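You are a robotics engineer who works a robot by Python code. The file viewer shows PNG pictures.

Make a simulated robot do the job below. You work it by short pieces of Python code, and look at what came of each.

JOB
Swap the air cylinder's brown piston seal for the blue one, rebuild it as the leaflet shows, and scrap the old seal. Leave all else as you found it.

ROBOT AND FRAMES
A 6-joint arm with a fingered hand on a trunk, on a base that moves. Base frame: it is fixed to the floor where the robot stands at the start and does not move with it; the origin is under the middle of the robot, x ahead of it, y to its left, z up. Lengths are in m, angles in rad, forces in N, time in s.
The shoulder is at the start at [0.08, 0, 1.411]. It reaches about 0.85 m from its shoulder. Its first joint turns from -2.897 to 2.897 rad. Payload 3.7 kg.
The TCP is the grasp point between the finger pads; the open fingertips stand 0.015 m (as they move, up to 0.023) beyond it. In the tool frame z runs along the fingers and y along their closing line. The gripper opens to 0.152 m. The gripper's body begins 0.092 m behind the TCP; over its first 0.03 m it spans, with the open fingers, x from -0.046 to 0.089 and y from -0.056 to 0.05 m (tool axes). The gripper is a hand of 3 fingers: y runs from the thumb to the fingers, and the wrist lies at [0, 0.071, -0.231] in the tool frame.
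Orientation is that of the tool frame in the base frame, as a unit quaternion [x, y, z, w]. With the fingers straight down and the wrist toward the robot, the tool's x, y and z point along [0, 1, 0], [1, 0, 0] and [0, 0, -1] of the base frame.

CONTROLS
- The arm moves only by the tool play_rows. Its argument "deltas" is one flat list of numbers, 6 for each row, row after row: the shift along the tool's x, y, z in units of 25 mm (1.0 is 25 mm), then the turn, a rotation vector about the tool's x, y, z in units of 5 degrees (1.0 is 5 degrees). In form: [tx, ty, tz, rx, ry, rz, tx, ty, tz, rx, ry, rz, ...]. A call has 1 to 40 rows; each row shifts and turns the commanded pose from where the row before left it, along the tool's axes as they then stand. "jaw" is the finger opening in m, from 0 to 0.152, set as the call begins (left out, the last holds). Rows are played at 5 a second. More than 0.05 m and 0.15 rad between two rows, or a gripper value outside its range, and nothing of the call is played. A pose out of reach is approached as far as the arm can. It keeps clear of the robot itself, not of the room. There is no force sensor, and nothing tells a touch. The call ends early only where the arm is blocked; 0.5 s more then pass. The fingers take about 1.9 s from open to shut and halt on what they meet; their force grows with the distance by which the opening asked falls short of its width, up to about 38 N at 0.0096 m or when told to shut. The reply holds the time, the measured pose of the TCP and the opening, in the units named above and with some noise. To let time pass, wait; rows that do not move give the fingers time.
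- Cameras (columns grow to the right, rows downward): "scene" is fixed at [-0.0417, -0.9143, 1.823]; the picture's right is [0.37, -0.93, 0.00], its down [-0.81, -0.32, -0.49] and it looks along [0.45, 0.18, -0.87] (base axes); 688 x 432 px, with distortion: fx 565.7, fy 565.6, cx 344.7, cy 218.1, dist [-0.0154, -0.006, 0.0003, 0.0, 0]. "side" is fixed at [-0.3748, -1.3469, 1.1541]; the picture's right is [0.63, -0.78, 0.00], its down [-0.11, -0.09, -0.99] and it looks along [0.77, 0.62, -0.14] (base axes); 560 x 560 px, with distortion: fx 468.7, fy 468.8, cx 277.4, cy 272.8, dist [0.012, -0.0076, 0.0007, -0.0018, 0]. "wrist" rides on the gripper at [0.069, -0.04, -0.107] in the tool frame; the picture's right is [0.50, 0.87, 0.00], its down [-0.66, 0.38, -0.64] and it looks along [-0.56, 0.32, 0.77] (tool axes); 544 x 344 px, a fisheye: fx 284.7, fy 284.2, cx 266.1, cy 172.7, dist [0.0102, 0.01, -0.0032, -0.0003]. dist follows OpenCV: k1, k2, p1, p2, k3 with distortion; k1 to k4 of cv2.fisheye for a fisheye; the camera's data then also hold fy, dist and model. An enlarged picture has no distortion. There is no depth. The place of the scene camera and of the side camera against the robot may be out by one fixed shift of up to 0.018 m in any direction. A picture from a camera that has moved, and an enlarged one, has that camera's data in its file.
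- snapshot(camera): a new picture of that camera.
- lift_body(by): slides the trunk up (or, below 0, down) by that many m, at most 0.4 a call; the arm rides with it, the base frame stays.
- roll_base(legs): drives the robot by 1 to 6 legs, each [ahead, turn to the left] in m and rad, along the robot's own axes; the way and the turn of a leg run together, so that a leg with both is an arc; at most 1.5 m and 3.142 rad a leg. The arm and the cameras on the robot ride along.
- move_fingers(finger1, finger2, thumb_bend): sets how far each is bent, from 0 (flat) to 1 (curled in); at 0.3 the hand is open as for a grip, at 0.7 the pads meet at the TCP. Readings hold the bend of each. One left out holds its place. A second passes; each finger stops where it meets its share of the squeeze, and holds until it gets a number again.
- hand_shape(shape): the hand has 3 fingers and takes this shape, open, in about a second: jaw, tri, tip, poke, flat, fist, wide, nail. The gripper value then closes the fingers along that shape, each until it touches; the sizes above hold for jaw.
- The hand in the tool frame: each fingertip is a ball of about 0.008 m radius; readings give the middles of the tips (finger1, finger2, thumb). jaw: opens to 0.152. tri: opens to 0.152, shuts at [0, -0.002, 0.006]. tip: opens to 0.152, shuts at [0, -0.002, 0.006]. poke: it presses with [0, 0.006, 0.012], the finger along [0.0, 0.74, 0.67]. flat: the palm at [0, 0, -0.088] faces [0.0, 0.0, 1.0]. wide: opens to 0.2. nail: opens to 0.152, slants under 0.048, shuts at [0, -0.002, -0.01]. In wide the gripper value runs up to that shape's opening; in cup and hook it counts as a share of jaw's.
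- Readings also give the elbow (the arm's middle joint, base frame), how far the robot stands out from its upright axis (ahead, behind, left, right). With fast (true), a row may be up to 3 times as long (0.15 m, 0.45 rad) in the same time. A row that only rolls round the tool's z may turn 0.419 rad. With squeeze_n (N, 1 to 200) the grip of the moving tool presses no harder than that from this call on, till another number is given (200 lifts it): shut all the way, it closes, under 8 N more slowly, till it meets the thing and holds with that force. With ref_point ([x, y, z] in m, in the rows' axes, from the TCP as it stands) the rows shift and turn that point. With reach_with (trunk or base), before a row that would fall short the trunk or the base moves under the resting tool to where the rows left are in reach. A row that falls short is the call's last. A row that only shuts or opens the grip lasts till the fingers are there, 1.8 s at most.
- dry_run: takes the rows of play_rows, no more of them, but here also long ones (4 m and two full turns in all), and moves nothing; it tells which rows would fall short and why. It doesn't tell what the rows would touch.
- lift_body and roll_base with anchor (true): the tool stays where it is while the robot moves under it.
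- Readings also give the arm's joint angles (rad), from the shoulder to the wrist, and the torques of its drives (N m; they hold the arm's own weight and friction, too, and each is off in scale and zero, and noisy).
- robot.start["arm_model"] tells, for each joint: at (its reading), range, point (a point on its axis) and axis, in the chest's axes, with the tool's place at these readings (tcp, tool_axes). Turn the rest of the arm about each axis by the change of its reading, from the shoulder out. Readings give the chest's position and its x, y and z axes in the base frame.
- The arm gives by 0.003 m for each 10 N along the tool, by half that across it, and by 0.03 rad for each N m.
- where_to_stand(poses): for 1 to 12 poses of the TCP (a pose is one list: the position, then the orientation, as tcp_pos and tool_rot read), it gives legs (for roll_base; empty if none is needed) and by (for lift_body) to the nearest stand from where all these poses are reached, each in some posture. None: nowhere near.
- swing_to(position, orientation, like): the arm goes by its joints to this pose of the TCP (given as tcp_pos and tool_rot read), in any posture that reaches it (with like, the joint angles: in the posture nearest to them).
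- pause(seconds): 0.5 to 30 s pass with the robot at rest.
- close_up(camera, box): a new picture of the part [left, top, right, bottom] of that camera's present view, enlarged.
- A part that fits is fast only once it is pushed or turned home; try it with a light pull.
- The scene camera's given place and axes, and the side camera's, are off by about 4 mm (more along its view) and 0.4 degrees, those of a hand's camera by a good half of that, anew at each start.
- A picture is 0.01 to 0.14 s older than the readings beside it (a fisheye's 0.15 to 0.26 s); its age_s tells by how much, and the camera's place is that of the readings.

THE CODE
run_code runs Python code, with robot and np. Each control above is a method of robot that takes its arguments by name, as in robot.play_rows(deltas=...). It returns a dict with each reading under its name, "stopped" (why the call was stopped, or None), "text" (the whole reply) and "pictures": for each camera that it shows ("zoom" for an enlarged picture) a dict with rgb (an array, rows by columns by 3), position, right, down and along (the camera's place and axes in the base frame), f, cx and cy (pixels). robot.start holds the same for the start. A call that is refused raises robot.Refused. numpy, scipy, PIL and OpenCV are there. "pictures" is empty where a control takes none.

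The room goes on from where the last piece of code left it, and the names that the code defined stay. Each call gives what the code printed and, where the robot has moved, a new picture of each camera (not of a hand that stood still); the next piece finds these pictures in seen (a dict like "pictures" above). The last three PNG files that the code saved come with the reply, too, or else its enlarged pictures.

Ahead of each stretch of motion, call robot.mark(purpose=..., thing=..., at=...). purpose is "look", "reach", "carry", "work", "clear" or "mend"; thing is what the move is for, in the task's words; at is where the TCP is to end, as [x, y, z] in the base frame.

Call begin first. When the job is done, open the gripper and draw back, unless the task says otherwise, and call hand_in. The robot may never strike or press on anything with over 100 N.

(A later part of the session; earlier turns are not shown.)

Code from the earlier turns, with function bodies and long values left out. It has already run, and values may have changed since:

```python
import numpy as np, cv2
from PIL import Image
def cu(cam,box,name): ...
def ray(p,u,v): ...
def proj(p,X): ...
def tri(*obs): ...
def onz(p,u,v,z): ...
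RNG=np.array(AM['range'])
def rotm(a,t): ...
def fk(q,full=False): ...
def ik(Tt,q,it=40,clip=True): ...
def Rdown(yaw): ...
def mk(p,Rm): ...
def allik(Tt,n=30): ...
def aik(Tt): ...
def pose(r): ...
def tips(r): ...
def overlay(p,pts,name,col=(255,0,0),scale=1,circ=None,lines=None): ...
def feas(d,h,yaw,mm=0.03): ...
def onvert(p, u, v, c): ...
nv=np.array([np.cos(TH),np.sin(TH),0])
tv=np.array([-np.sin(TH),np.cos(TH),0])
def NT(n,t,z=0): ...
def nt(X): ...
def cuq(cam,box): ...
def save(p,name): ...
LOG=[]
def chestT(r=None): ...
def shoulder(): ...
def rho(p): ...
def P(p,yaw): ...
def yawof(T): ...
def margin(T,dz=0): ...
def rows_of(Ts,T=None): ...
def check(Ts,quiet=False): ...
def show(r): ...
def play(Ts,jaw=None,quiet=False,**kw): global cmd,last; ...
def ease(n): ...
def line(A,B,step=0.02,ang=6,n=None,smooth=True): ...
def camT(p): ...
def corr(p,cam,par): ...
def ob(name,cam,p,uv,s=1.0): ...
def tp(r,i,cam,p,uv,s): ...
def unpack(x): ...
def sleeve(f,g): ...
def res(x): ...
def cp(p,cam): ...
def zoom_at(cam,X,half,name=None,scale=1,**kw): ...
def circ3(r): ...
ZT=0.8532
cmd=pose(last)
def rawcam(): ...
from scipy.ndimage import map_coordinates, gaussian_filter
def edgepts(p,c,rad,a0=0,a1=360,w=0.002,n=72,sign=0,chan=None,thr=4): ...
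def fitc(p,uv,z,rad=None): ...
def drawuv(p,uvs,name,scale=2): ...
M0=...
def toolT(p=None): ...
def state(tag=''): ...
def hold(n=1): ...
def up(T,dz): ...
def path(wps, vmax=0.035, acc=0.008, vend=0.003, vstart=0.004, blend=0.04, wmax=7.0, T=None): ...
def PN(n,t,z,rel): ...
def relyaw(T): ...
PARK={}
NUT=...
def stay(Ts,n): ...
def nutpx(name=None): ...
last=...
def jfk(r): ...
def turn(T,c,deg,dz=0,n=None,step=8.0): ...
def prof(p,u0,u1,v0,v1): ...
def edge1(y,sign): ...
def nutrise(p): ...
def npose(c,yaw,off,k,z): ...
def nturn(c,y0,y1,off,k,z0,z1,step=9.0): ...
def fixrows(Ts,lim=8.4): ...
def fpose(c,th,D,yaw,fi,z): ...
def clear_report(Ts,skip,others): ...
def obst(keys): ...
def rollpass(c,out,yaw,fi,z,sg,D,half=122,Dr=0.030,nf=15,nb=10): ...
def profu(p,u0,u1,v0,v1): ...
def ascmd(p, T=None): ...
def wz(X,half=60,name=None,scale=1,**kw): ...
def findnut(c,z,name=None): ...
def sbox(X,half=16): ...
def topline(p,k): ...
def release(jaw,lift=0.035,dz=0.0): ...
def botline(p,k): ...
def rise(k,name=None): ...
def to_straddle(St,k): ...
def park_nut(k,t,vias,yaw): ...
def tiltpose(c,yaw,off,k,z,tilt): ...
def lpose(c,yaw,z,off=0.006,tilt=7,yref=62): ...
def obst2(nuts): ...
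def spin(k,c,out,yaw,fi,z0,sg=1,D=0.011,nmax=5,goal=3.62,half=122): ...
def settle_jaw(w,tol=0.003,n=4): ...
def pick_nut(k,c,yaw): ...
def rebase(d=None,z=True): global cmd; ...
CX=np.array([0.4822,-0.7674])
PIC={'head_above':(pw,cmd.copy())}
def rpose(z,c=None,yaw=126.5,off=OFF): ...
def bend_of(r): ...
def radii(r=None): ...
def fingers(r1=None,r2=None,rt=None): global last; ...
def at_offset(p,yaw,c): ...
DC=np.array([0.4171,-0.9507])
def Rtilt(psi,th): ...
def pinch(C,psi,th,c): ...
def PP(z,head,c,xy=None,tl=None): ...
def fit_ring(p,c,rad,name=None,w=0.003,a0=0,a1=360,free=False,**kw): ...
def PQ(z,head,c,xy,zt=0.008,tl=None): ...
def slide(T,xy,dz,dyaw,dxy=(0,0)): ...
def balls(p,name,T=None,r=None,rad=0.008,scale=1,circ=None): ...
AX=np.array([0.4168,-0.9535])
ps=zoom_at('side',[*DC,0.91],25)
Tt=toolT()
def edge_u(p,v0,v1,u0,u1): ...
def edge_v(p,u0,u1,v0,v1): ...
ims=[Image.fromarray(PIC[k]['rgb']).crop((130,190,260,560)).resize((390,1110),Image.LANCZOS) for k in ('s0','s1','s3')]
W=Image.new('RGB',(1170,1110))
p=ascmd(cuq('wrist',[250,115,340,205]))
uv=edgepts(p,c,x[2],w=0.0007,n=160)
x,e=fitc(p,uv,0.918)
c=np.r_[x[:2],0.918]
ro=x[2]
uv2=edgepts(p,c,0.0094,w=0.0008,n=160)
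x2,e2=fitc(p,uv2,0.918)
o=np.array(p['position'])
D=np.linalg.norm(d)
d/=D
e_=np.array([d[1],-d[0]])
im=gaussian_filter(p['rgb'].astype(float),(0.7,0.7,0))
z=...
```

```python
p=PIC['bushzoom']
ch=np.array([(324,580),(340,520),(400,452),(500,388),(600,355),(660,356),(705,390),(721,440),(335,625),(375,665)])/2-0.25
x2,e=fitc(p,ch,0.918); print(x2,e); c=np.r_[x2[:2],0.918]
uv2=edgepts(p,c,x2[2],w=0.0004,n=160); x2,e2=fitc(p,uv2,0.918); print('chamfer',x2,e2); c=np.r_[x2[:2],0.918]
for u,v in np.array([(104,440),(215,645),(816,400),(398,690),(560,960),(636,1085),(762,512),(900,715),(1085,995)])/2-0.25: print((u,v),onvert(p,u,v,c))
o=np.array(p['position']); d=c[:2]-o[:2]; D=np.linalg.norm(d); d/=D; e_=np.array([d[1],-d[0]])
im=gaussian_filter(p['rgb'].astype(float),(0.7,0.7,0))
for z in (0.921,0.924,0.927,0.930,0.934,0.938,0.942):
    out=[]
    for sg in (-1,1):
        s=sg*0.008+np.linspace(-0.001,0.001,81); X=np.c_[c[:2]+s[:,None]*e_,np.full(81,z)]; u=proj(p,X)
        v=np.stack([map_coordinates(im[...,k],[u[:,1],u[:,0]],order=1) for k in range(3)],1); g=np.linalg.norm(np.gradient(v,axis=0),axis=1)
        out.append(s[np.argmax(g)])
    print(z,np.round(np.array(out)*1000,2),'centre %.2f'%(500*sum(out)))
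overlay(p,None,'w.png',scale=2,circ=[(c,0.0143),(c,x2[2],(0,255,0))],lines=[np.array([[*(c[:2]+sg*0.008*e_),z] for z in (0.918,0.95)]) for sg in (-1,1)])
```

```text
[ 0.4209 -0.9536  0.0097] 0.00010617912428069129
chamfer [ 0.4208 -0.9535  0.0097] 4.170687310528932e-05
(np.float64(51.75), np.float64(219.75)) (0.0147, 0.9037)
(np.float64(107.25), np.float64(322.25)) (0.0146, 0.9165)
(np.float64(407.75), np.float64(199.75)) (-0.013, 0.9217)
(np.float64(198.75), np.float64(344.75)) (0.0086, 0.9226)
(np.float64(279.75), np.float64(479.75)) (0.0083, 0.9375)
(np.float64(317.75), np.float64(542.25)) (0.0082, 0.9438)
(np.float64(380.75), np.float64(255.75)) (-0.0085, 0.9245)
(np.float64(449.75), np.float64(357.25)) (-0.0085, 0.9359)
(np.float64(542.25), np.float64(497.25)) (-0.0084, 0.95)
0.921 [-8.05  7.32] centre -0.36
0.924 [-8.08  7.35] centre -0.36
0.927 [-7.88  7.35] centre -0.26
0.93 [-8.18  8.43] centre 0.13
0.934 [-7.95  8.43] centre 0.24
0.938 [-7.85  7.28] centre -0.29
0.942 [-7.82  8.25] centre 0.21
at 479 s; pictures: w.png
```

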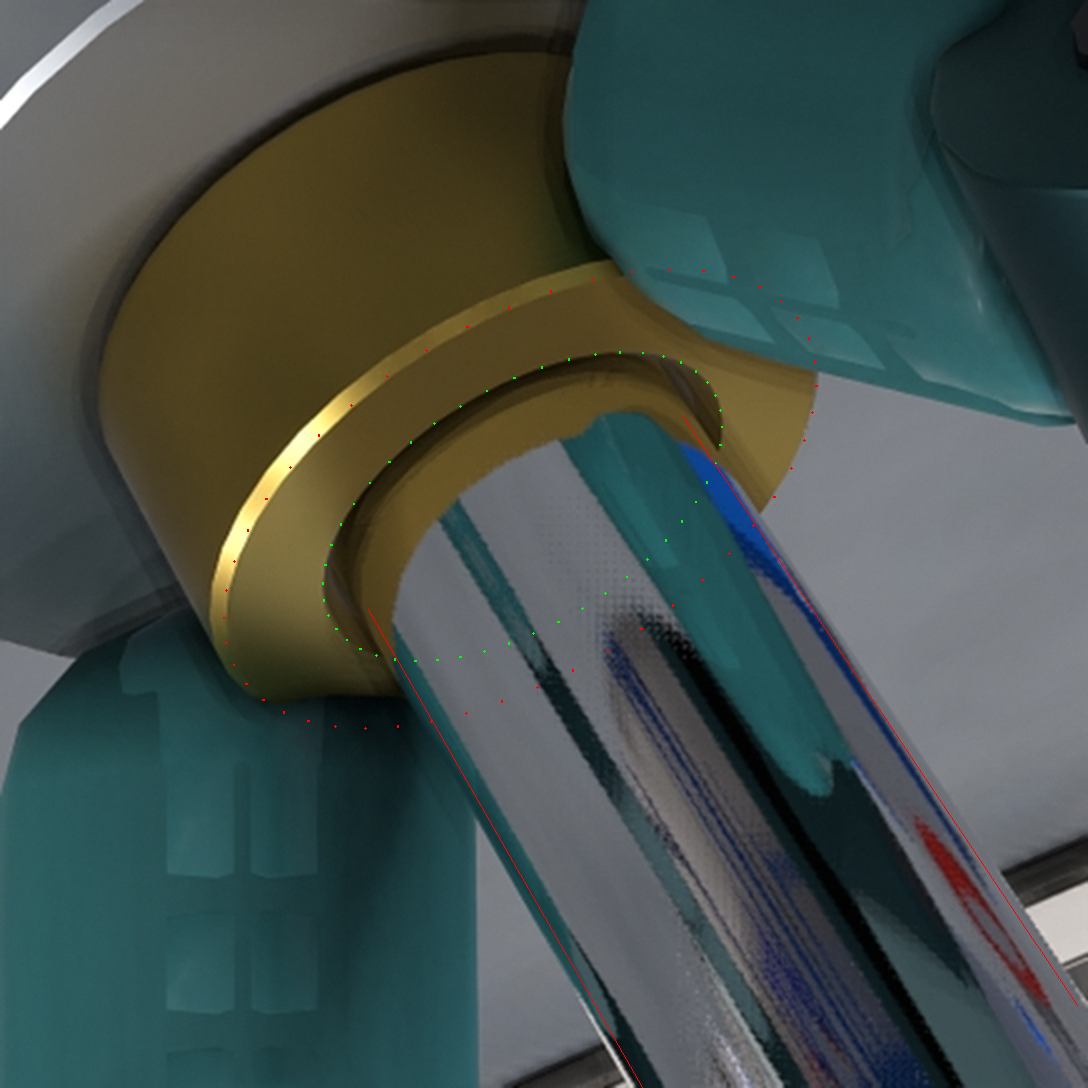

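```python
for r in LOG:
    t=r['time_s']
    if t<45 or 440<t<462: print(t,r['tcp_pos'],r['gripper_width'],r['joint torques'],r['stopped'])
```

```text
17.2 [0.4907, -0.7506, 1.1275] 0.0897 [1.21, 15.58, -0.03, 3.86, -0.24, 0.6, 0.2] None
19.1 [0.4814, -0.7686, 1.0691] 0.0473 [0.65, 3.31, -0.42, -0.75, 0.46, -0.54, 0.2] None
20.3 [0.4797, -0.7685, 1.0873] 0.0488 [0.69, 15.37, -0.25, 3.82, -0.31, 0.48, 0.07] None
23.6 [0.4827, -0.7685, 1.0589] 0.0484 [1.11, 13.62, -0.09, 4.51, -0.34, 0.65, 0.2] None
24.9 [0.4825, -0.7686, 1.0589] 0.0282 [0.93, 14.24, -0.2, 4.59, -0.32, 0.69, 0.12] None
26.3 [0.4848, -0.7677, 1.0724] 0.0273 [0.89, 17.11, 0.0, 5.22, -0.46, 0.86, 0.08] None
27.4 [0.4828, -0.7678, 1.087] 0.0273 [1.05, 16.87, 0.03, 5.31, -0.42, 0.8, 0.03] None
29.2 [0.4829, -0.7679, 1.1046] 0.0272 [1.14, 15.32, -0.13, 3.92, -0.23, 0.54, 0.13] None
33.1 [0.4049, -0.5974, 0.8703] 0.0277 [0.66, 7.24, -0.36, 5.15, -0.43, 0.34, 0.12] None
33.8 [0.4058, -0.5982, 0.8674] 0.0277 [0.81, 7.41, -0.26, 5.18, -0.48, 0.47, 0.16] None
36.1 [0.4047, -0.5951, 0.9018] 0.045 [0.62, 6.68, -0.19, 4.84, -0.45, 0.28, 0.03] None
39.8 [0.5016, -0.8134, 1.0775] 0.0365 [1.12, 17.15, 0.12, 4.08, -0.46, 0.48, 0.11] None
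41.7 [0.5006, -0.8161, 1.0232] 0.0365 [0.73, 15.6, -0.32, 5.29, -0.51, 0.37, 0.16] None
441.9 [0.4822, -0.767, 1.0864] 0.0355 [0.67, 14.5, -0.34, 4.37, -0.32, 0.59, 0.15] None
443.6 [0.4826, -0.765, 1.0407] 0.0355 [0.87, 13.34, -0.17, 4.93, -0.25, 0.68, 0.13] None
445.3 [0.4828, -0.7652, 1.0402] 0.0114 [0.77, 14.14, -0.47, 4.97, -0.43, 0.76, 0.12] None
447.5 [0.4828, -0.7678, 1.0692] 0.0118 [1.07, 16.82, 0.0, 6.15, -0.31, 0.84, 0.05] None
453.0 [0.4176, -0.9503, 1.0286] 0.0117 [0.91, 19.08, -0.1, 5.99, -0.46, 0.9, 0.12] None
454.9 [0.4169, -0.9527, 1.0101] 0.0118 [0.85, 18.37, -0.23, 6.02, -0.48, 0.8, 0.17] None
455.6 [0.4162, -0.9512, 1.0101] 0.0119 [1.21, 16.37, -0.13, 5.54, -0.47, 0.65, 0.18] None
458.1 [0.4156, -0.9513, 1.0487] 0.0521 [1.79, 16.76, -0.47, 4.63, -0.26, 0.49, 0.05] None
460.7 [0.411, -0.9614, 1.0501] 0.0449 [1.07, 19.62, 0.21, 4.31, -0.13, -0.11, 0.16] None
461.9 [0.4109, -0.9614, 1.0502] 0.0679 [0.87, 18.88, -0.09, 4.51, -0.19, -0.02, 0.12] None
at 479 s; pictures: none, as the robot has not moved
```

```python
robot.mark(purpose='work',thing='brass bush, brisk pull against the piston weight',at=list(up(cmd,0.005)[:3,3]))
play(stay([up(cmd,0.005)],3),quiet=True); state('12mm'); print(last['bend'],last['fingertips'])
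ps=zoom_at('side',[*DC,0.91],25); Tt=toolT(); balls(ps,'side1.png',T=Tt,scale=2); PIC['s4']=ps
w=rawcam(); Image.fromarray(w['rgb']).resize((1632,1032),Image.LANCZOS).save('wfull.png'); PIC['w4']=w
```

```text
12mm cam-cmd mm [-0.5  0.9 -0.7] [-0.08  0.02  0.27] | read-cmd [1.6 0.3 0.4] [-0.11 -0.01  0.21] | grip c [  2.5 -23.7] dia 64.7 tipz [0.0099 0.0101 0.0056] tq [0.9, 19.66, 0.11, 5.75, 0.04, -0.09, 0.1]
[0.61, 0.62, 0.42] [[0.02, 0.0126, 0.0099], [-0.0192, 0.0103, 0.0101], [0.0003, -0.064, 0.0056]]
at 480 s; pictures: scene, wrist, side, side1.png, wfull.png
```

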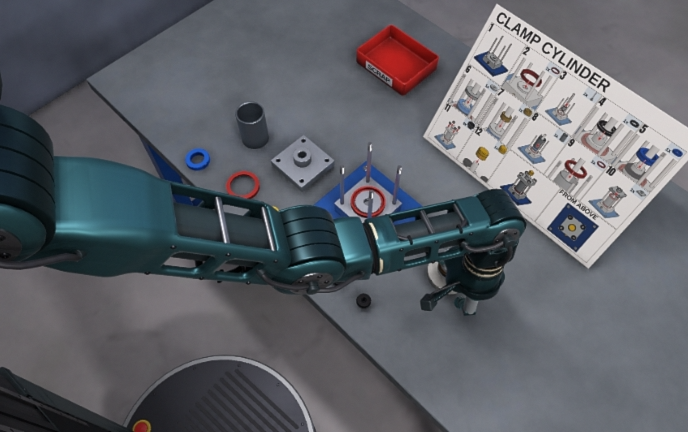

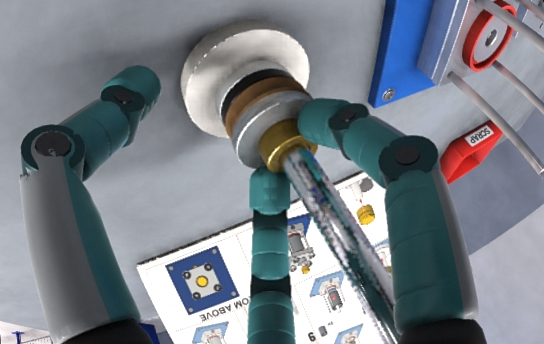

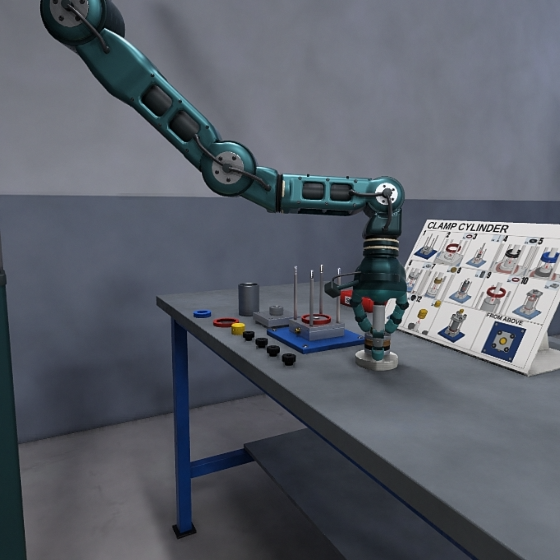

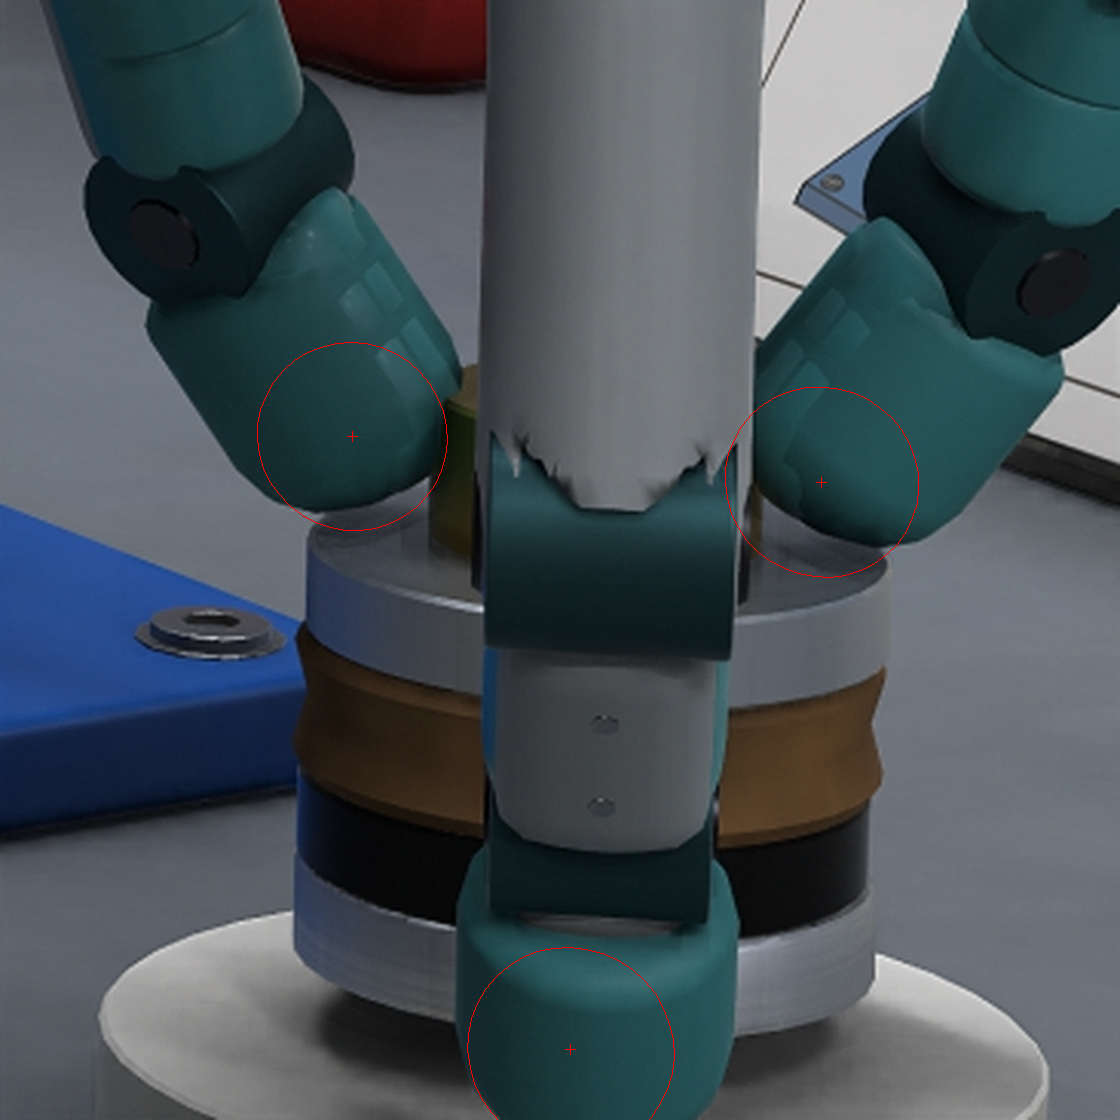

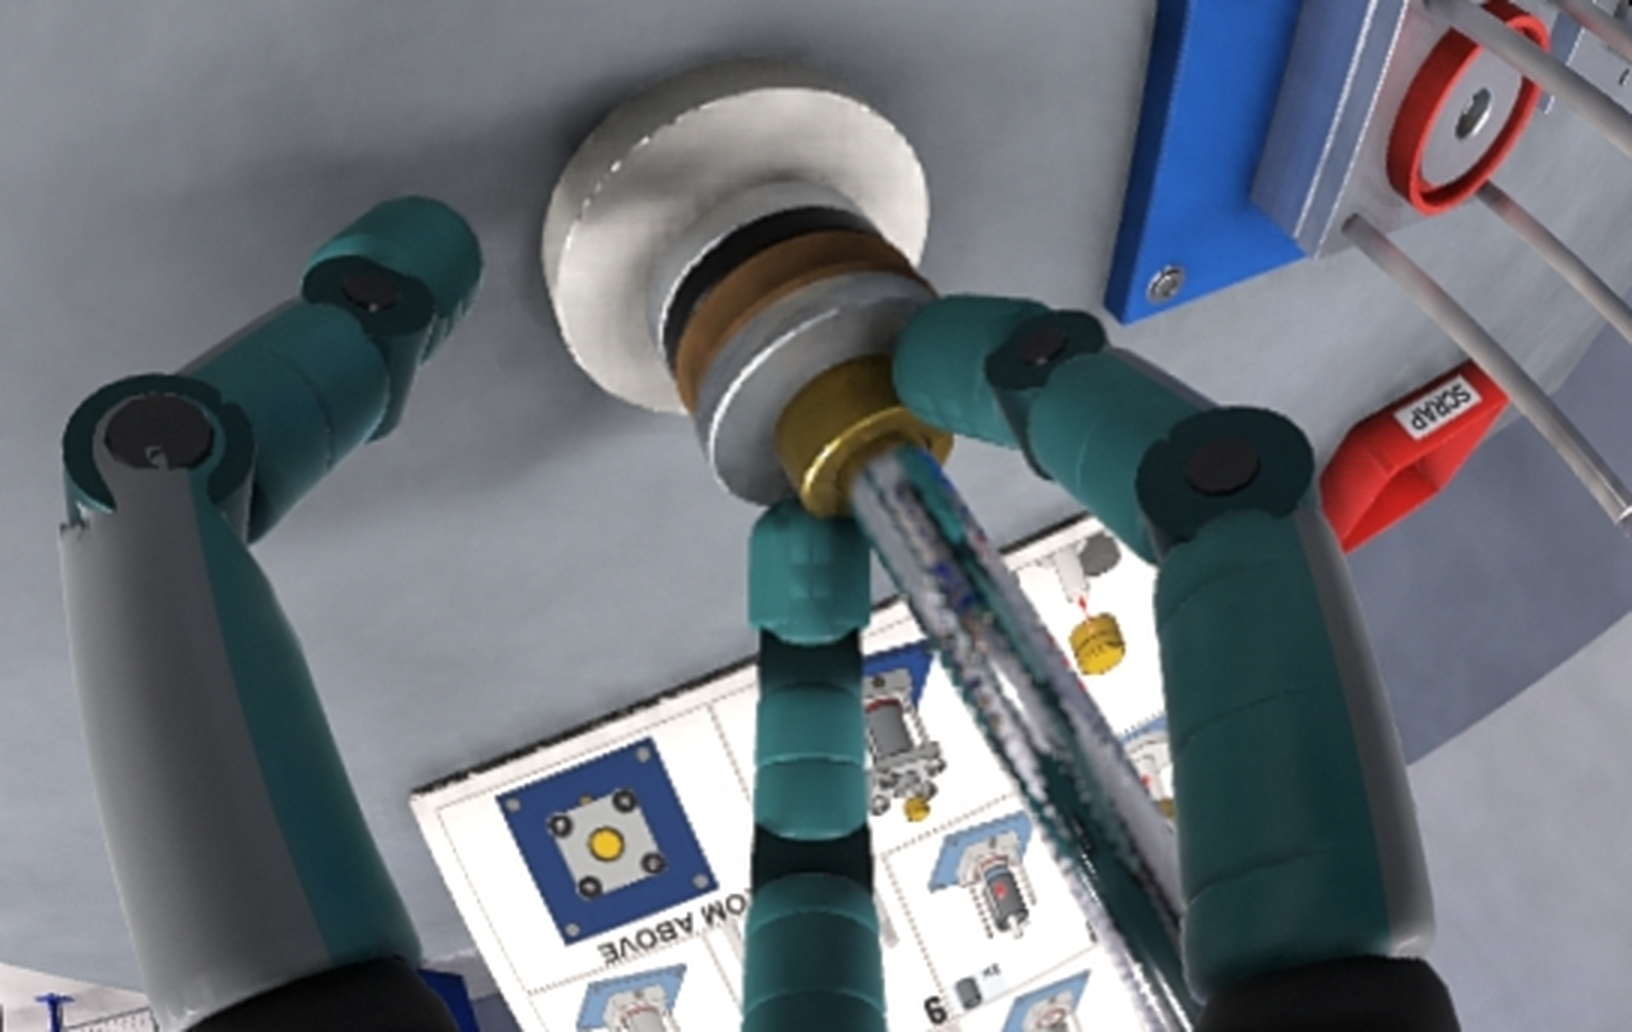

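```python
def toolcam(p):
    q=dict(p); q['position']=M0[:3,3]; q['right'],q['down'],q['along']=M0[:3,:3].T; return cp(q,'wrist')
w=toolcam(PIC['w4'])
def onplane(p,u,v,n,d):
    o,dd=ray(p,u,v); return o+dd*(d-o@n)/(dd@n)
def rz(u,v,f,hw=0.0125):
    e={'t':np.array([0,-1.,0]),'1':np.array([0.866,0.5,0])}[f]; n={'t':np.array([1.,0,0]),'1':np.array([0.5,-0.866,0])}[f]
    X=onplane(w,u,v,n,hw); return np.round([X@e,X[2]],4)
for hw in (0.011,0.0125):
    print('thumb .42',rz(158/3-0.33,432/3-0.33,'t',hw),rz(370/3-0.33,292/3-0.33,'t',hw),'tip',0.064,0.0056)
    print('f1 .61   ',rz(1222/3-0.33,465/3-0.33,'1',hw),rz(1043/3-0.33,345/3-0.33,'1',hw),'tip',0.0236,0.0099)
    print('f1 .58   ',rz(438,149,'1',hw),rz(371,110,'1',hw),'tip',0.031,0.006)
    print('f1 .66   ',rz(404,157,'1',hw),rz(337,123,'1',hw),'tip',0.0161,0.005)
print(list(robot.start['pictures'].keys()),robot.start['fingertips'])
Image.fromarray(robot.start['pictures']['wrist']['rgb']).resize((1088,688),Image.LANCZOS).save('w0.png')
Image.fromarray(robot.start['pictures']['side']['rgb']).resize((1120,1120),Image.LANCZOS).save('s0.png')
ps=zoom_at('side',toolT()[:3,3]+[0,0,0.08],70,name='hand.png',scale=2)
```

```text
thumb .42 [ 0.0728 -0.0565] [ 0.0655 -0.024 ] tip 0.064 0.0056
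f1 .61    [ 0.0497 -0.0463] [ 0.0386 -0.014 ] tip 0.0236 0.0099
f1 .58    [ 0.0585 -0.0493] [ 0.0473 -0.0176] tip 0.031 0.006
f1 .66    [ 0.0486 -0.0467] [ 0.0338 -0.0163] tip 0.0161 0.005
thumb .42 [ 0.0719 -0.0579] [ 0.0648 -0.0262] tip 0.064 0.0056
f1 .61    [ 0.0494 -0.0479] [ 0.0386 -0.0163] tip 0.0236 0.0099
f1 .58    [ 0.0579 -0.0507] [ 0.0471 -0.0199] tip 0.031 0.006
f1 .66    [ 0.0483 -0.0483] [ 0.0338 -0.0186] tip 0.0161 0.005
['scene', 'wrist', 'side'] [[0.0725, 0.0418, 0.006], [-0.0725, 0.0413, 0.0061], [0.0003, -0.0841, 0.0056]]
at 480 s; pictures: w0.png, s0.png, hand.png
```

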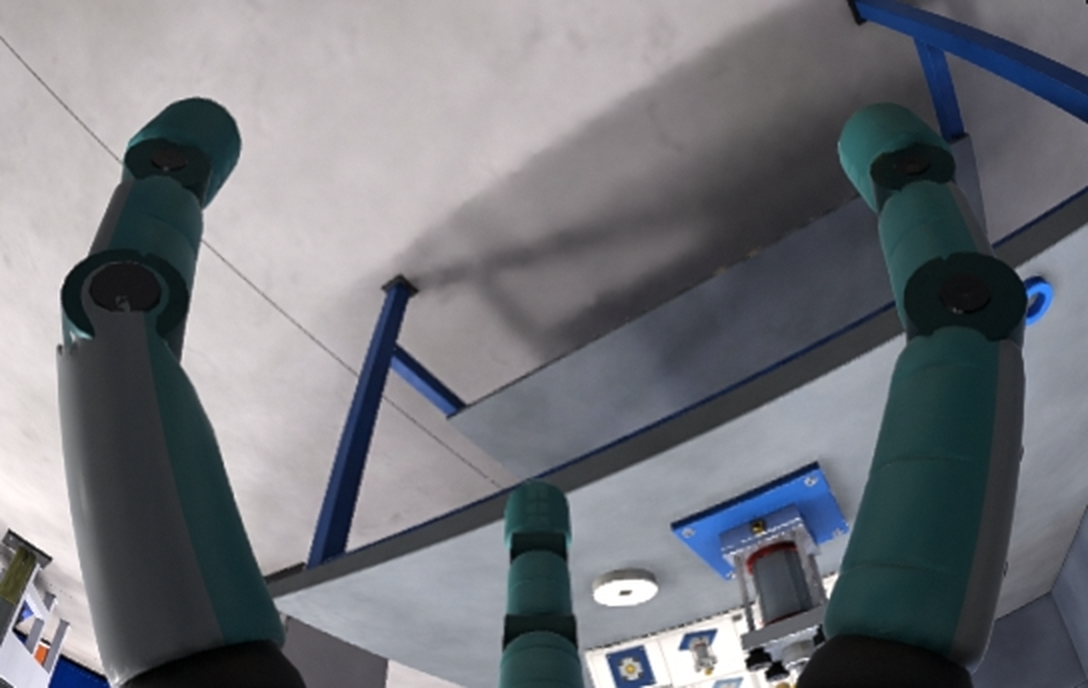

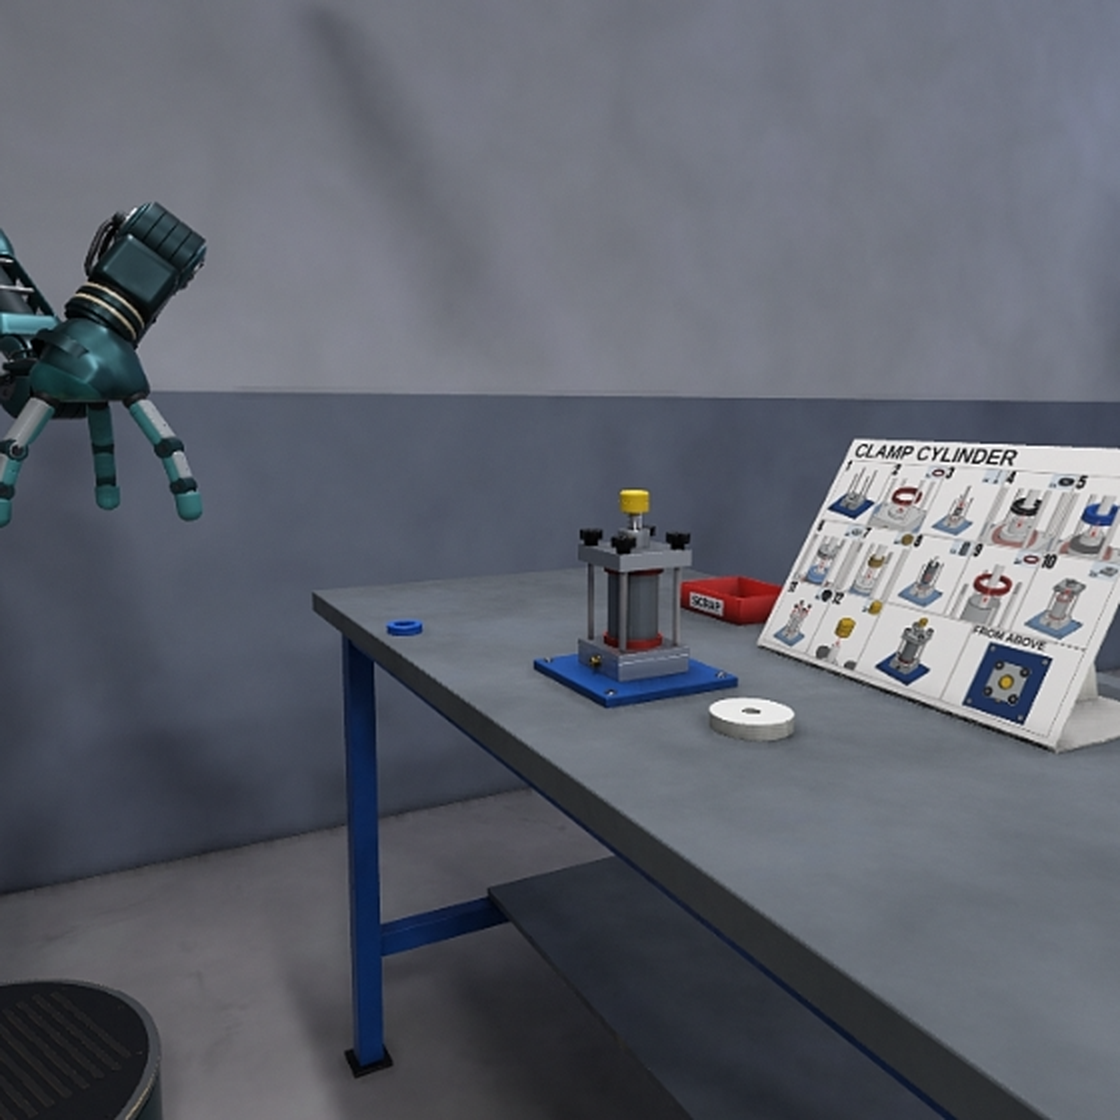

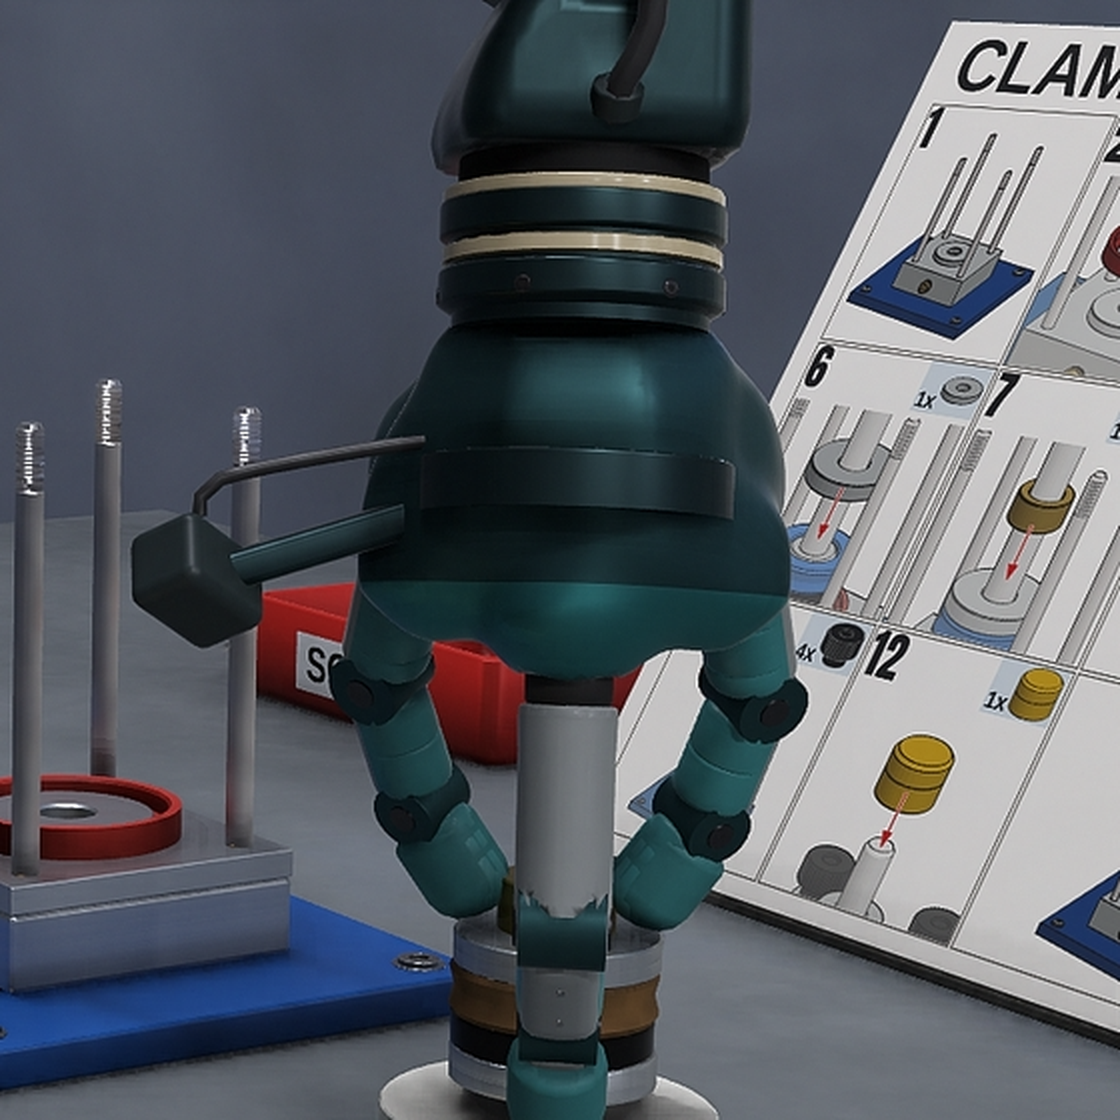

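```python
print(RNG)
AV={'1':np.array([0.866,0.5,0]),'2':np.array([-0.866,0.5,0]),'t':np.array([0,-1.,0])}
def SY(C,psi,phi,k,c=0.0115,zt=0.010):
    a=AV[k]/np.linalg.norm(AV[k]); z=np.array([0,0,1.]); f=np.radians(phi)
    ut=np.sin(f)*a-np.cos(f)*z; ht=np.cos(f)*a+np.sin(f)*z
    hw=np.array([np.cos(np.radians(psi)),np.sin(np.radians(psi)),0]); uw=np.array([0,0,1.])
    Rm=np.stack([hw,np.cross(uw,hw),uw],1)@np.stack([ht,np.cross(ut,ht),ut],1).T
    return mk(np.array(C,float)-Rm@(-c*a+zt*z),Rm)
def allik(T,dz=0):
    Cc=chestT().copy(); Cc[2,3]+=dz
    return [(m,q) for m,q in aik(np.linalg.inv(Cc)@T) if q[3]>0 and abs(q[0])<2]
np.set_printoptions(precision=3,suppress=True,linewidth=160)
for k in '12t':
  for dz in (0,-0.15):
    for psi in range(-150,151,30):
        T=SY([*AX,0.9125],psi,84,k); o=allik(T,dz); o2=allik(up(T,0.125),dz)
        W=(T@np.array([0,0.071,-0.231,1]))[:3]
        if o and o[0][0]>0.0: print(k,dz,psi,'m %.2f'%o[0][0],o[0][1],'| high %.2f'%(o2[0][0] if o2 else -9),'wrist',nt(W))
print(last['joint angles'])
```

```text
[[-2.8623  2.8623]
 [-1.1519  2.1642]
 [ 0.      0.    ]
 [ 0.0349  2.5656]
 [-2.8623  2.8623]
 [-2.0071  0.9599]
 [-3.002   3.002 ]]
1 0 -90 m 0.54 [ 0.121  0.187  0.     0.946  1.604  0.42  -0.19 ] | high 0.95 wrist [ 0.612 -0.517  0.984]
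1 0 -60 m 1.13 [ 0.514  0.018  0.     1.168  1.422 -0.421 -0.38 ] | high 0.79 wrist [ 0.537 -0.618  0.984]
1 0 -30 m 0.81 [ 0.88   0.234  0.     0.877  1.28  -1.202 -0.708] | high 0.60 wrist [ 0.522 -0.743  0.984]
1 -0.15 -120 m 0.44 [-0.005  0.428  0.     1.18  -1.104 -1.167  2.561] | high 0.61 wrist [ 0.728 -0.468  0.984]
1 -0.15 -90 m 0.86 [ 0.12   0.064  0.     1.705 -0.636 -0.757  1.91 ] | high 0.50 wrist [ 0.612 -0.517  0.984]
1 -0.15 -60 m 0.70 [ 0.514 -0.081  0.     1.867  0.62  -0.769  0.554] | high 0.33 wrist [ 0.537 -0.618  0.984]
1 -0.15 -30 m 0.56 [ 0.88   0.099  0.     1.662  1.122 -1.445 -0.084] | high 0.36 wrist [ 0.522 -0.743  0.984]
1 -0.15 0 m 0.08 [ 0.978  0.484  0.     1.084  1.129 -1.932 -0.518] | high -0.08 wrist [ 0.572 -0.858  0.984]
2 0 -60 m 0.89 [ 0.126  0.18   0.     0.956 -1.305 -1.114  0.652] | high 0.70 wrist [ 0.61  -0.519  0.984]
2 0 -30 m 1.13 [ 0.525  0.019  0.     1.166 -1.425 -0.291  0.326] | high 0.79 wrist [ 0.536 -0.621  0.984]
2 0 0 m 0.44 [ 0.885  0.244  0.     0.862 -1.592  0.517  0.123] | high 0.87 wrist [ 0.523 -0.745  0.984]
2 -0.15 -90 m 0.13 [-0.005  0.418  0.     1.196 -1.152 -1.881  0.441] | high -0.02 wrist [ 0.725 -0.468  0.984]
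2 -0.15 -60 m 0.65 [ 0.126  0.057  0.     1.712 -1.091 -1.353  0.028] | high 0.43 wrist [ 0.61  -0.519  0.984]
2 -0.15 -30 m 0.70 [ 0.524 -0.081  0.     1.866 -0.458 -0.697 -0.73 ] | high 0.33 wrist [ 0.536 -0.621  0.984]
2 -0.15 0 m 0.91 [ 0.885  0.105  0.     1.653  0.745 -0.817 -2.035] | high 0.55 wrist [ 0.523 -0.745  0.984]
2 -0.15 30 m 0.36 [ 0.978  0.496  0.     1.065  1.135 -1.215 -2.642] | high 0.58 wrist [ 0.573 -0.86   0.984]
t -0.15 -90 m 0.55 [ 0.021  0.293  0.     0.979 -2.245 -1.458 -1.122] | high 0.74 wrist [ 0.664 -0.483  0.879]
t -0.15 -60 m 0.17 [ 0.289 -0.019  0.     1.394 -2.688 -0.885 -0.545] | high 0.53 wrist [ 0.565 -0.562  0.879]
t -0.15 -30 m 0.29 [ 0.741  0.008  0.     1.365  2.577 -0.952  0.686] | high 0.63 wrist [ 0.518 -0.68   0.879]
t -0.15 0 m 0.46 [ 0.966  0.366  0.     0.862  2.215 -1.552  1.139] | high 0.73 wrist [ 0.537 -0.806  0.879]
[0.59, 0.675, 0.0, 0.845, -0.225, -1.559, -1.386]
at 480 s; pictures: none, as the robot has not moved
```

```python
def fjoints(r):
    tab=np.array([[0.012,0.047,-0.046,0.031,-0.017,0.006],[0.0236,0.0496,-0.047,0.0386,-0.015,0.009],[0.031,0.058,-0.050,0.047,-0.019,0.006],[0.064,0.0725,-0.057,0.065,-0.025,0.006],[0.084,0.069,-0.055,0.078,-0.023,0.006],[0.109,0.074,-0.059,0.094,-0.033,-0.009]])
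    v=[np.interp(r,tab[:,0],tab[:,i]) for i in range(1,6)]
    return np.array([[0.037,-0.100],[v[0],v[1]],[v[2],v[3]],[r,v[4]]])
def handpts(r1,r2,rt):
    out=[];nm=[]
    for k,r in (('1',r1),('2',r2),('t',rt)):
        J=fjoints(r); a=AV[k]
        for i in range(3):
            for s in np.linspace(0,1,6):
                q=J[i]*(1-s)+J[i+1]*s; out.append([*(a*q[0]+[0,0,q[1]]),0.012 if i<2 else 0.011-0.003*s]); nm.append('f%s.%d'%(k,i))
    for ang in np.radians(np.arange(0,360,30)):
        for rr,z in ((0.038,-0.103),(0.038,-0.12),(0.018,-0.102)): out.append([rr*np.cos(ang),rr*np.sin(ang),z,0.014]); nm.append('palm')
    for s in np.linspace(0,1,6): out.append([0,0.012+0.059*s,-0.138-0.093*s,0.038 if s<0.5 else 0.046]); nm.append('wrist')
    out.append([0.075,-0.043,-0.115,0.021]); nm.append('cam'); out.append([0.055,-0.035,-0.115,0.01]); nm.append('cam')
    return np.array(out),nm
def cyl_d(X,c,r,z0,z1):
    a=np.hypot(X[:,0]-c[0],X[:,1]-c[1])-r; b=np.maximum(z0-X[:,2],X[:,2]-z1)
    return np.where((a>0)|(b>0),np.hypot(np.maximum(a,0),np.maximum(b,0)),np.maximum(a,b))
def box_d(X,c,h,z1):
    N=np.abs(np.c_[(X[:,:2]-np.array(c[:2]))@nv[:2],(X[:,:2]-np.array(c[:2]))@tv[:2]])-np.array(h); D=np.c_[N,X[:,2]-z1]
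    return np.where((D>0).any(1),np.linalg.norm(np.maximum(D,0),axis=1),D.max(1))
OB={'table':lambda X:box_d(X,NT(1.05,-0.5),(0.5,2),ZT),'plate':lambda X:box_d(X,CX,(0.087,0.087),0.866),'block':lambda X:box_d(X,CX,(0.048,0.048),0.897),
    'rod':lambda X:cyl_d(X,AX,0.008,0.86,1.0235),'bush':lambda X:cyl_d(X,AX,0.0143,0.86,0.918),'stack':lambda X:cyl_d(X,AX,0.0248,0.86,0.9046),'disc':lambda X:cyl_d(X,AX,0.04,0.85,0.8686),
    'leaflet':lambda X:box_d(X,NT(1.06,-0.67),(0.10,0.21),1.11)}
for k in 'FRBL':
    OB['stud'+k]=(lambda k:lambda X:cyl_d(X,NUT[k],0.004,0.86,1.0187))(k)
    OB['nut'+k]=(lambda k:lambda X:cyl_d(X,PARK[k][:2,3] if np.ndim(PARK[k])==2 else PARK[k],0.0135,0.85,0.8707))(k)
print({k:(np.shape(v) if not isinstance(v,tuple) else 'tuple') for k,v in PARK.items()})
def clear(Ts,rs,skip=(),lim=0.03,ob=None):
    H,nm=handpts(*rs); res={}
    for i,T in enumerate(Ts):
        X=H[:,:3]@T[:3,:3].T+T[:3,3]
        for k,f in (ob or OB).items():
            if k in skip: continue
            d=f(X)-H[:,3]; j=int(np.argmin(d))
            if k not in res or d[j]<res[k][0]: res[k]=(d[j],i,nm[j])
    print('  '.join('%s %.1f@%d(%s)'%(k,v[0]*1000,v[1],v[2]) for k,v in sorted(res.items(),key=lambda t:t[1][0]) if v[0]<lim))
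def track(Ts,q0=None,dz=0,quiet=False):
    q=np.array(last['joint angles'] if q0 is None else q0); ms=[];js=[];Q=[]
    for T in Ts:
        o=allik(T,dz)
        if not o: print('unreachable row',len(Q)); return -9
        m,q2=min(o,key=lambda t:np.abs(t[1]-q).sum()); js.append(np.abs(q2-q).max()); ms.append(m); q=q2; Q.append(q)
    if not quiet: print('rows',len(Ts),'min margin %.2f @%d'%(min(ms),int(np.argmin(ms))),'max jump %.2f'%max(js),'min |q6| %.2f'%min(abs(x[5]) for x in Q),'end q',q)
    track.q=q; return min(ms)
PSI=-35; hv=np.array([np.cos(np.radians(PSI)),np.sin(np.radians(PSI)),0])
T_seat=up(cmd,-0.0075)
T_pre=SY(np.array([*AX,0.955])-0.06*hv,PSI,84,'1')
h0=np.array([np.cos(np.radians(26.5)),np.sin(np.radians(26.5)),0])
T_a=T_seat.copy(); T_a[:3,3]+=-0.055*h0+[0,0,0.04]
Ts=path([T_a,T_pre],T=T_seat,vmax=0.03,wmax=7,blend=0.03)
track(Ts); clear(Ts,(0.109,0.109,0.109)); clear(Ts,(0.033,0.033,0.064))
T_g=SY([*AX,0.9135],PSI,84,'1')
clear([T_g],(0.109,0.0236,0.0236)); clear([up(T_g,0.003)],(0.109,0.028,0.028))
```

```text
{'cap': (4, 4), 'R': (4, 4), 'F': (4, 4), 'L': (4, 4), 'B': (4, 4), 'head': (4, 4), 'ringc': (3,), 'ring': (4, 4), 'tubec': (3,), 'tube': (4, 4)}
rows 23 min margin 0.22 @9 max jump 0.08 min |q6| 1.28 end q [ 0.959 -0.051  0.     1.423  1.198 -1.28  -0.445]
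rod 11.9@0(palm)  table 17.8@12(ft.2)
bush 7.5@0(f1.2)  stack 11.5@0(f1.2)  rod 11.9@0(palm)  table 26.0@0(ft.2)
bush -1.8@0(f2.2)  stack -1.8@0(ft.2)  rod 1.3@0(f1.2)  disc 27.8@0(ft.1)
stack 0.7@0(ft.2)  bush 2.1@0(f2.2)  rod 3.8@0(f1.2)  disc 29.2@0(ft.1)
at 480 s; pictures: none, as the robot has not moved
```

```python
T_seat=up(cmd,-0.0068)
robot.mark(purpose='clear',thing='piston, set back in its stand',at=list(T_seat[:3,3]))
play(stay([up(cmd,-0.003),up(cmd,-0.006),T_seat],1),quiet=True)
last=robot.hand_shape(shape='wide'); LOG.append(last); print(last['time_s'],last['bend'],last['fingertips'])
T_a=T_seat.copy(); T_a[:3,3]+=-0.055*h0+[0,0,0.04]
Ts=path([T_a,T_pre],vmax=0.03,wmax=7,blend=0.03)
robot.mark(purpose='reach',thing='brass bush, with a finger over the rod top',at=list(T_pre[:3,3]))
play(Ts); print(last['bend'],last['fingertips'],last['joint angles'])
ps=zoom_at('side',[*AX,0.97],90,name='side.png',scale=2)
```

```text
481.6 [0.12, 0.11, 0.35] [[0.0921, 0.0524, -0.0052], [-0.0924, 0.0529, -0.0062], [-0.0005, -0.0997, -0.0041]]
t 486.8 tcp [ 0.359 -0.912  0.966] yaw -121.49 err mm [-1.3  1.9 -1.3] deg [-0.01 -0.15  0.14] w 0.1981 bend [0.08, 0.08, 0.03] chest z 1.4538 stop None
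[0.08, 0.08, 0.03] [[0.0951, 0.0548, -0.0086], [-0.0946, 0.0544, -0.0096], [-0.0005, -0.1088, -0.0112]] [0.96, -0.051, 0.0, 1.422, 1.197, -1.285, -0.445]
at 487 s; pictures: scene, wrist, side, side.png
```

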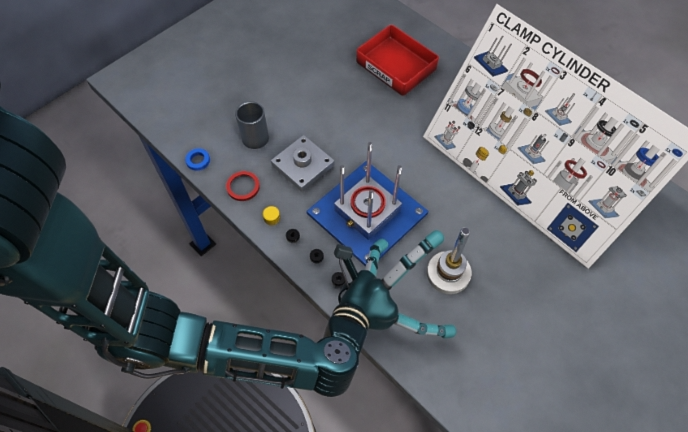

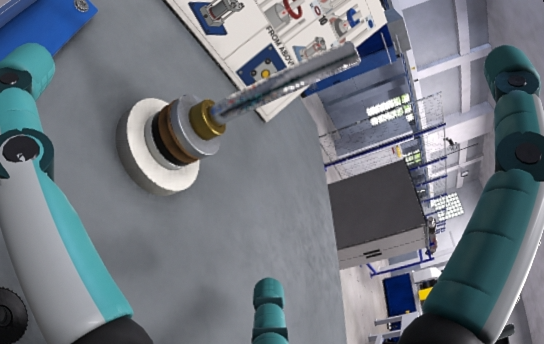

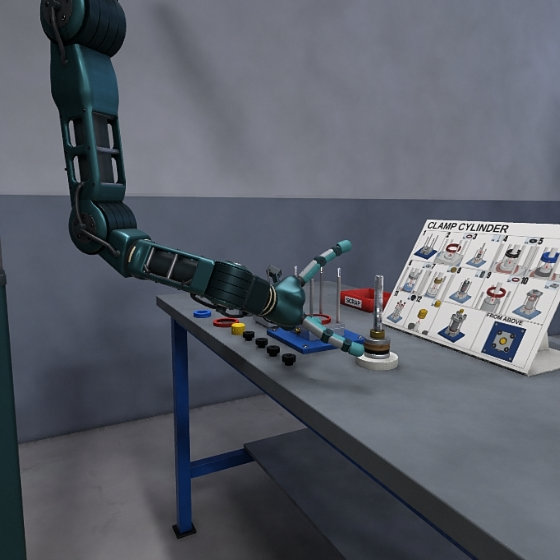

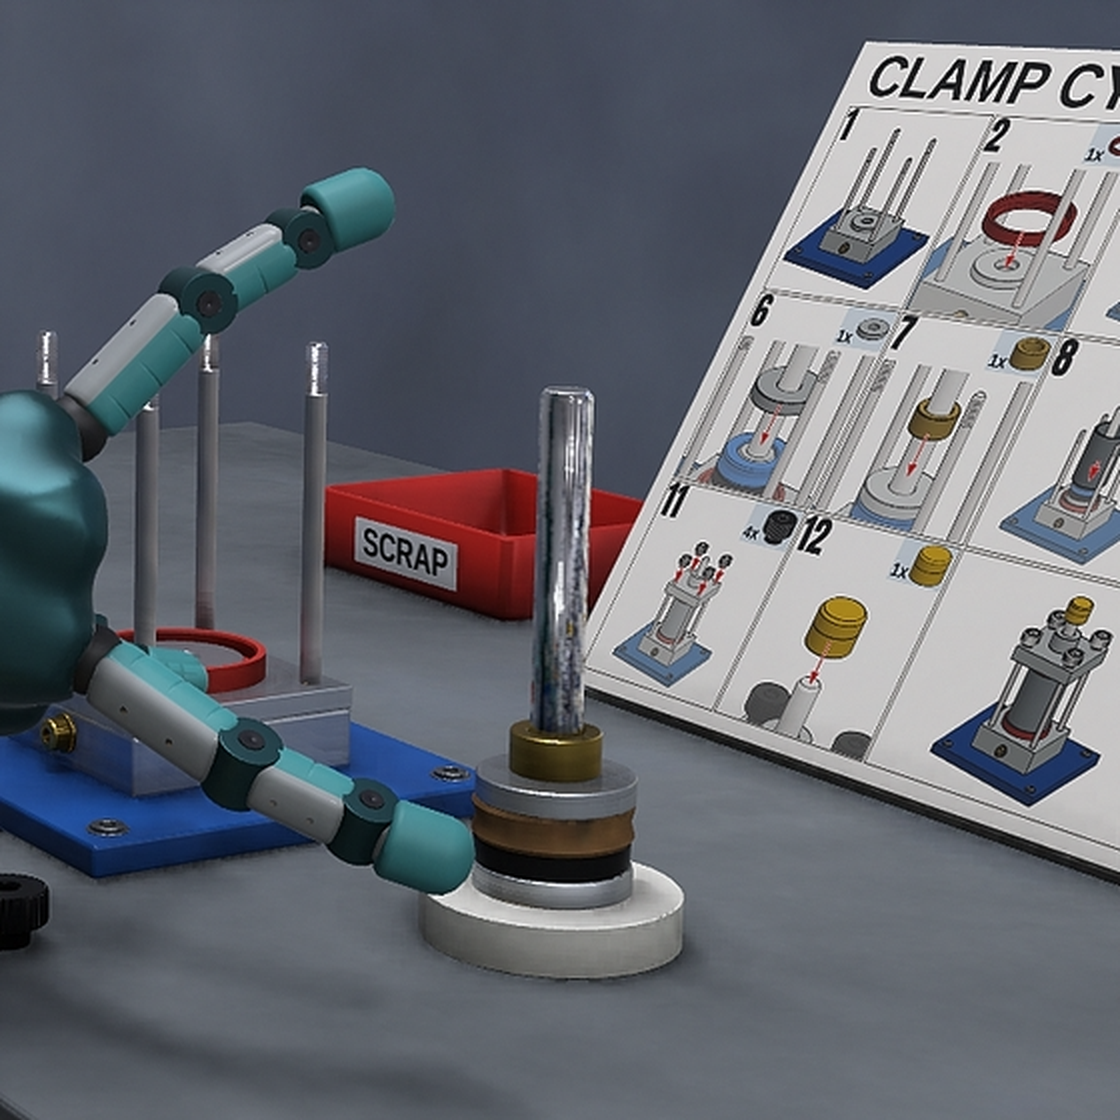

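```python
fingers(r2=0.029,rt=0.029); print(last['fingertips'],last['shape'])
Tt=state('pre')
ps=zoom_at('side',[*AX,0.97],90); PIC['wide_side']=ps; balls(ps,'side.png',T=Tt,scale=2,circ=[([*AX,1.0235],0.008),([*AX,0.918],0.0143),([*AX,0.8686],0.04)])
p=wz([*AX,0.95],half=130); balls(p,'w.png',circ=[([*AX,1.0235],0.008),([*AX,0.918],0.0143),([*AX,0.9046],0.0243),([*AX,0.8686],0.04)],scale=2)
psc=zoom_at('scene',[*AX,0.94],45,name='scene.png',circ=[([*AX,1.0235],0.008),([*AX,0.918],0.0143),([*AX,0.8686],0.04)])
```

```text
t 488.1 bend [0.08, 0.5, 0.32] radii [0.11  0.044 0.054] z [-0.009  0.011  0.014] None
[[0.0951, 0.0548, -0.0086], [-0.0379, 0.0216, 0.0108], [0.0001, -0.0542, 0.0139]] fingers
pre cam-cmd mm [-0.2  1.1 -1.1] [-0.06 -0.17  0.29] | read-cmd [-1.3  1.9 -1.2] [ 0.01 -0.12  0.29] | grip c [35.4 10.9] dia 132.2 tipz [-0.009  0.011  0.014] tq [1.14, 6.77, -0.18, 4.88, 0.65, -0.13, -0.04]
at 488 s; pictures: scene, wrist, side, side.png, w.png, scene.png
```

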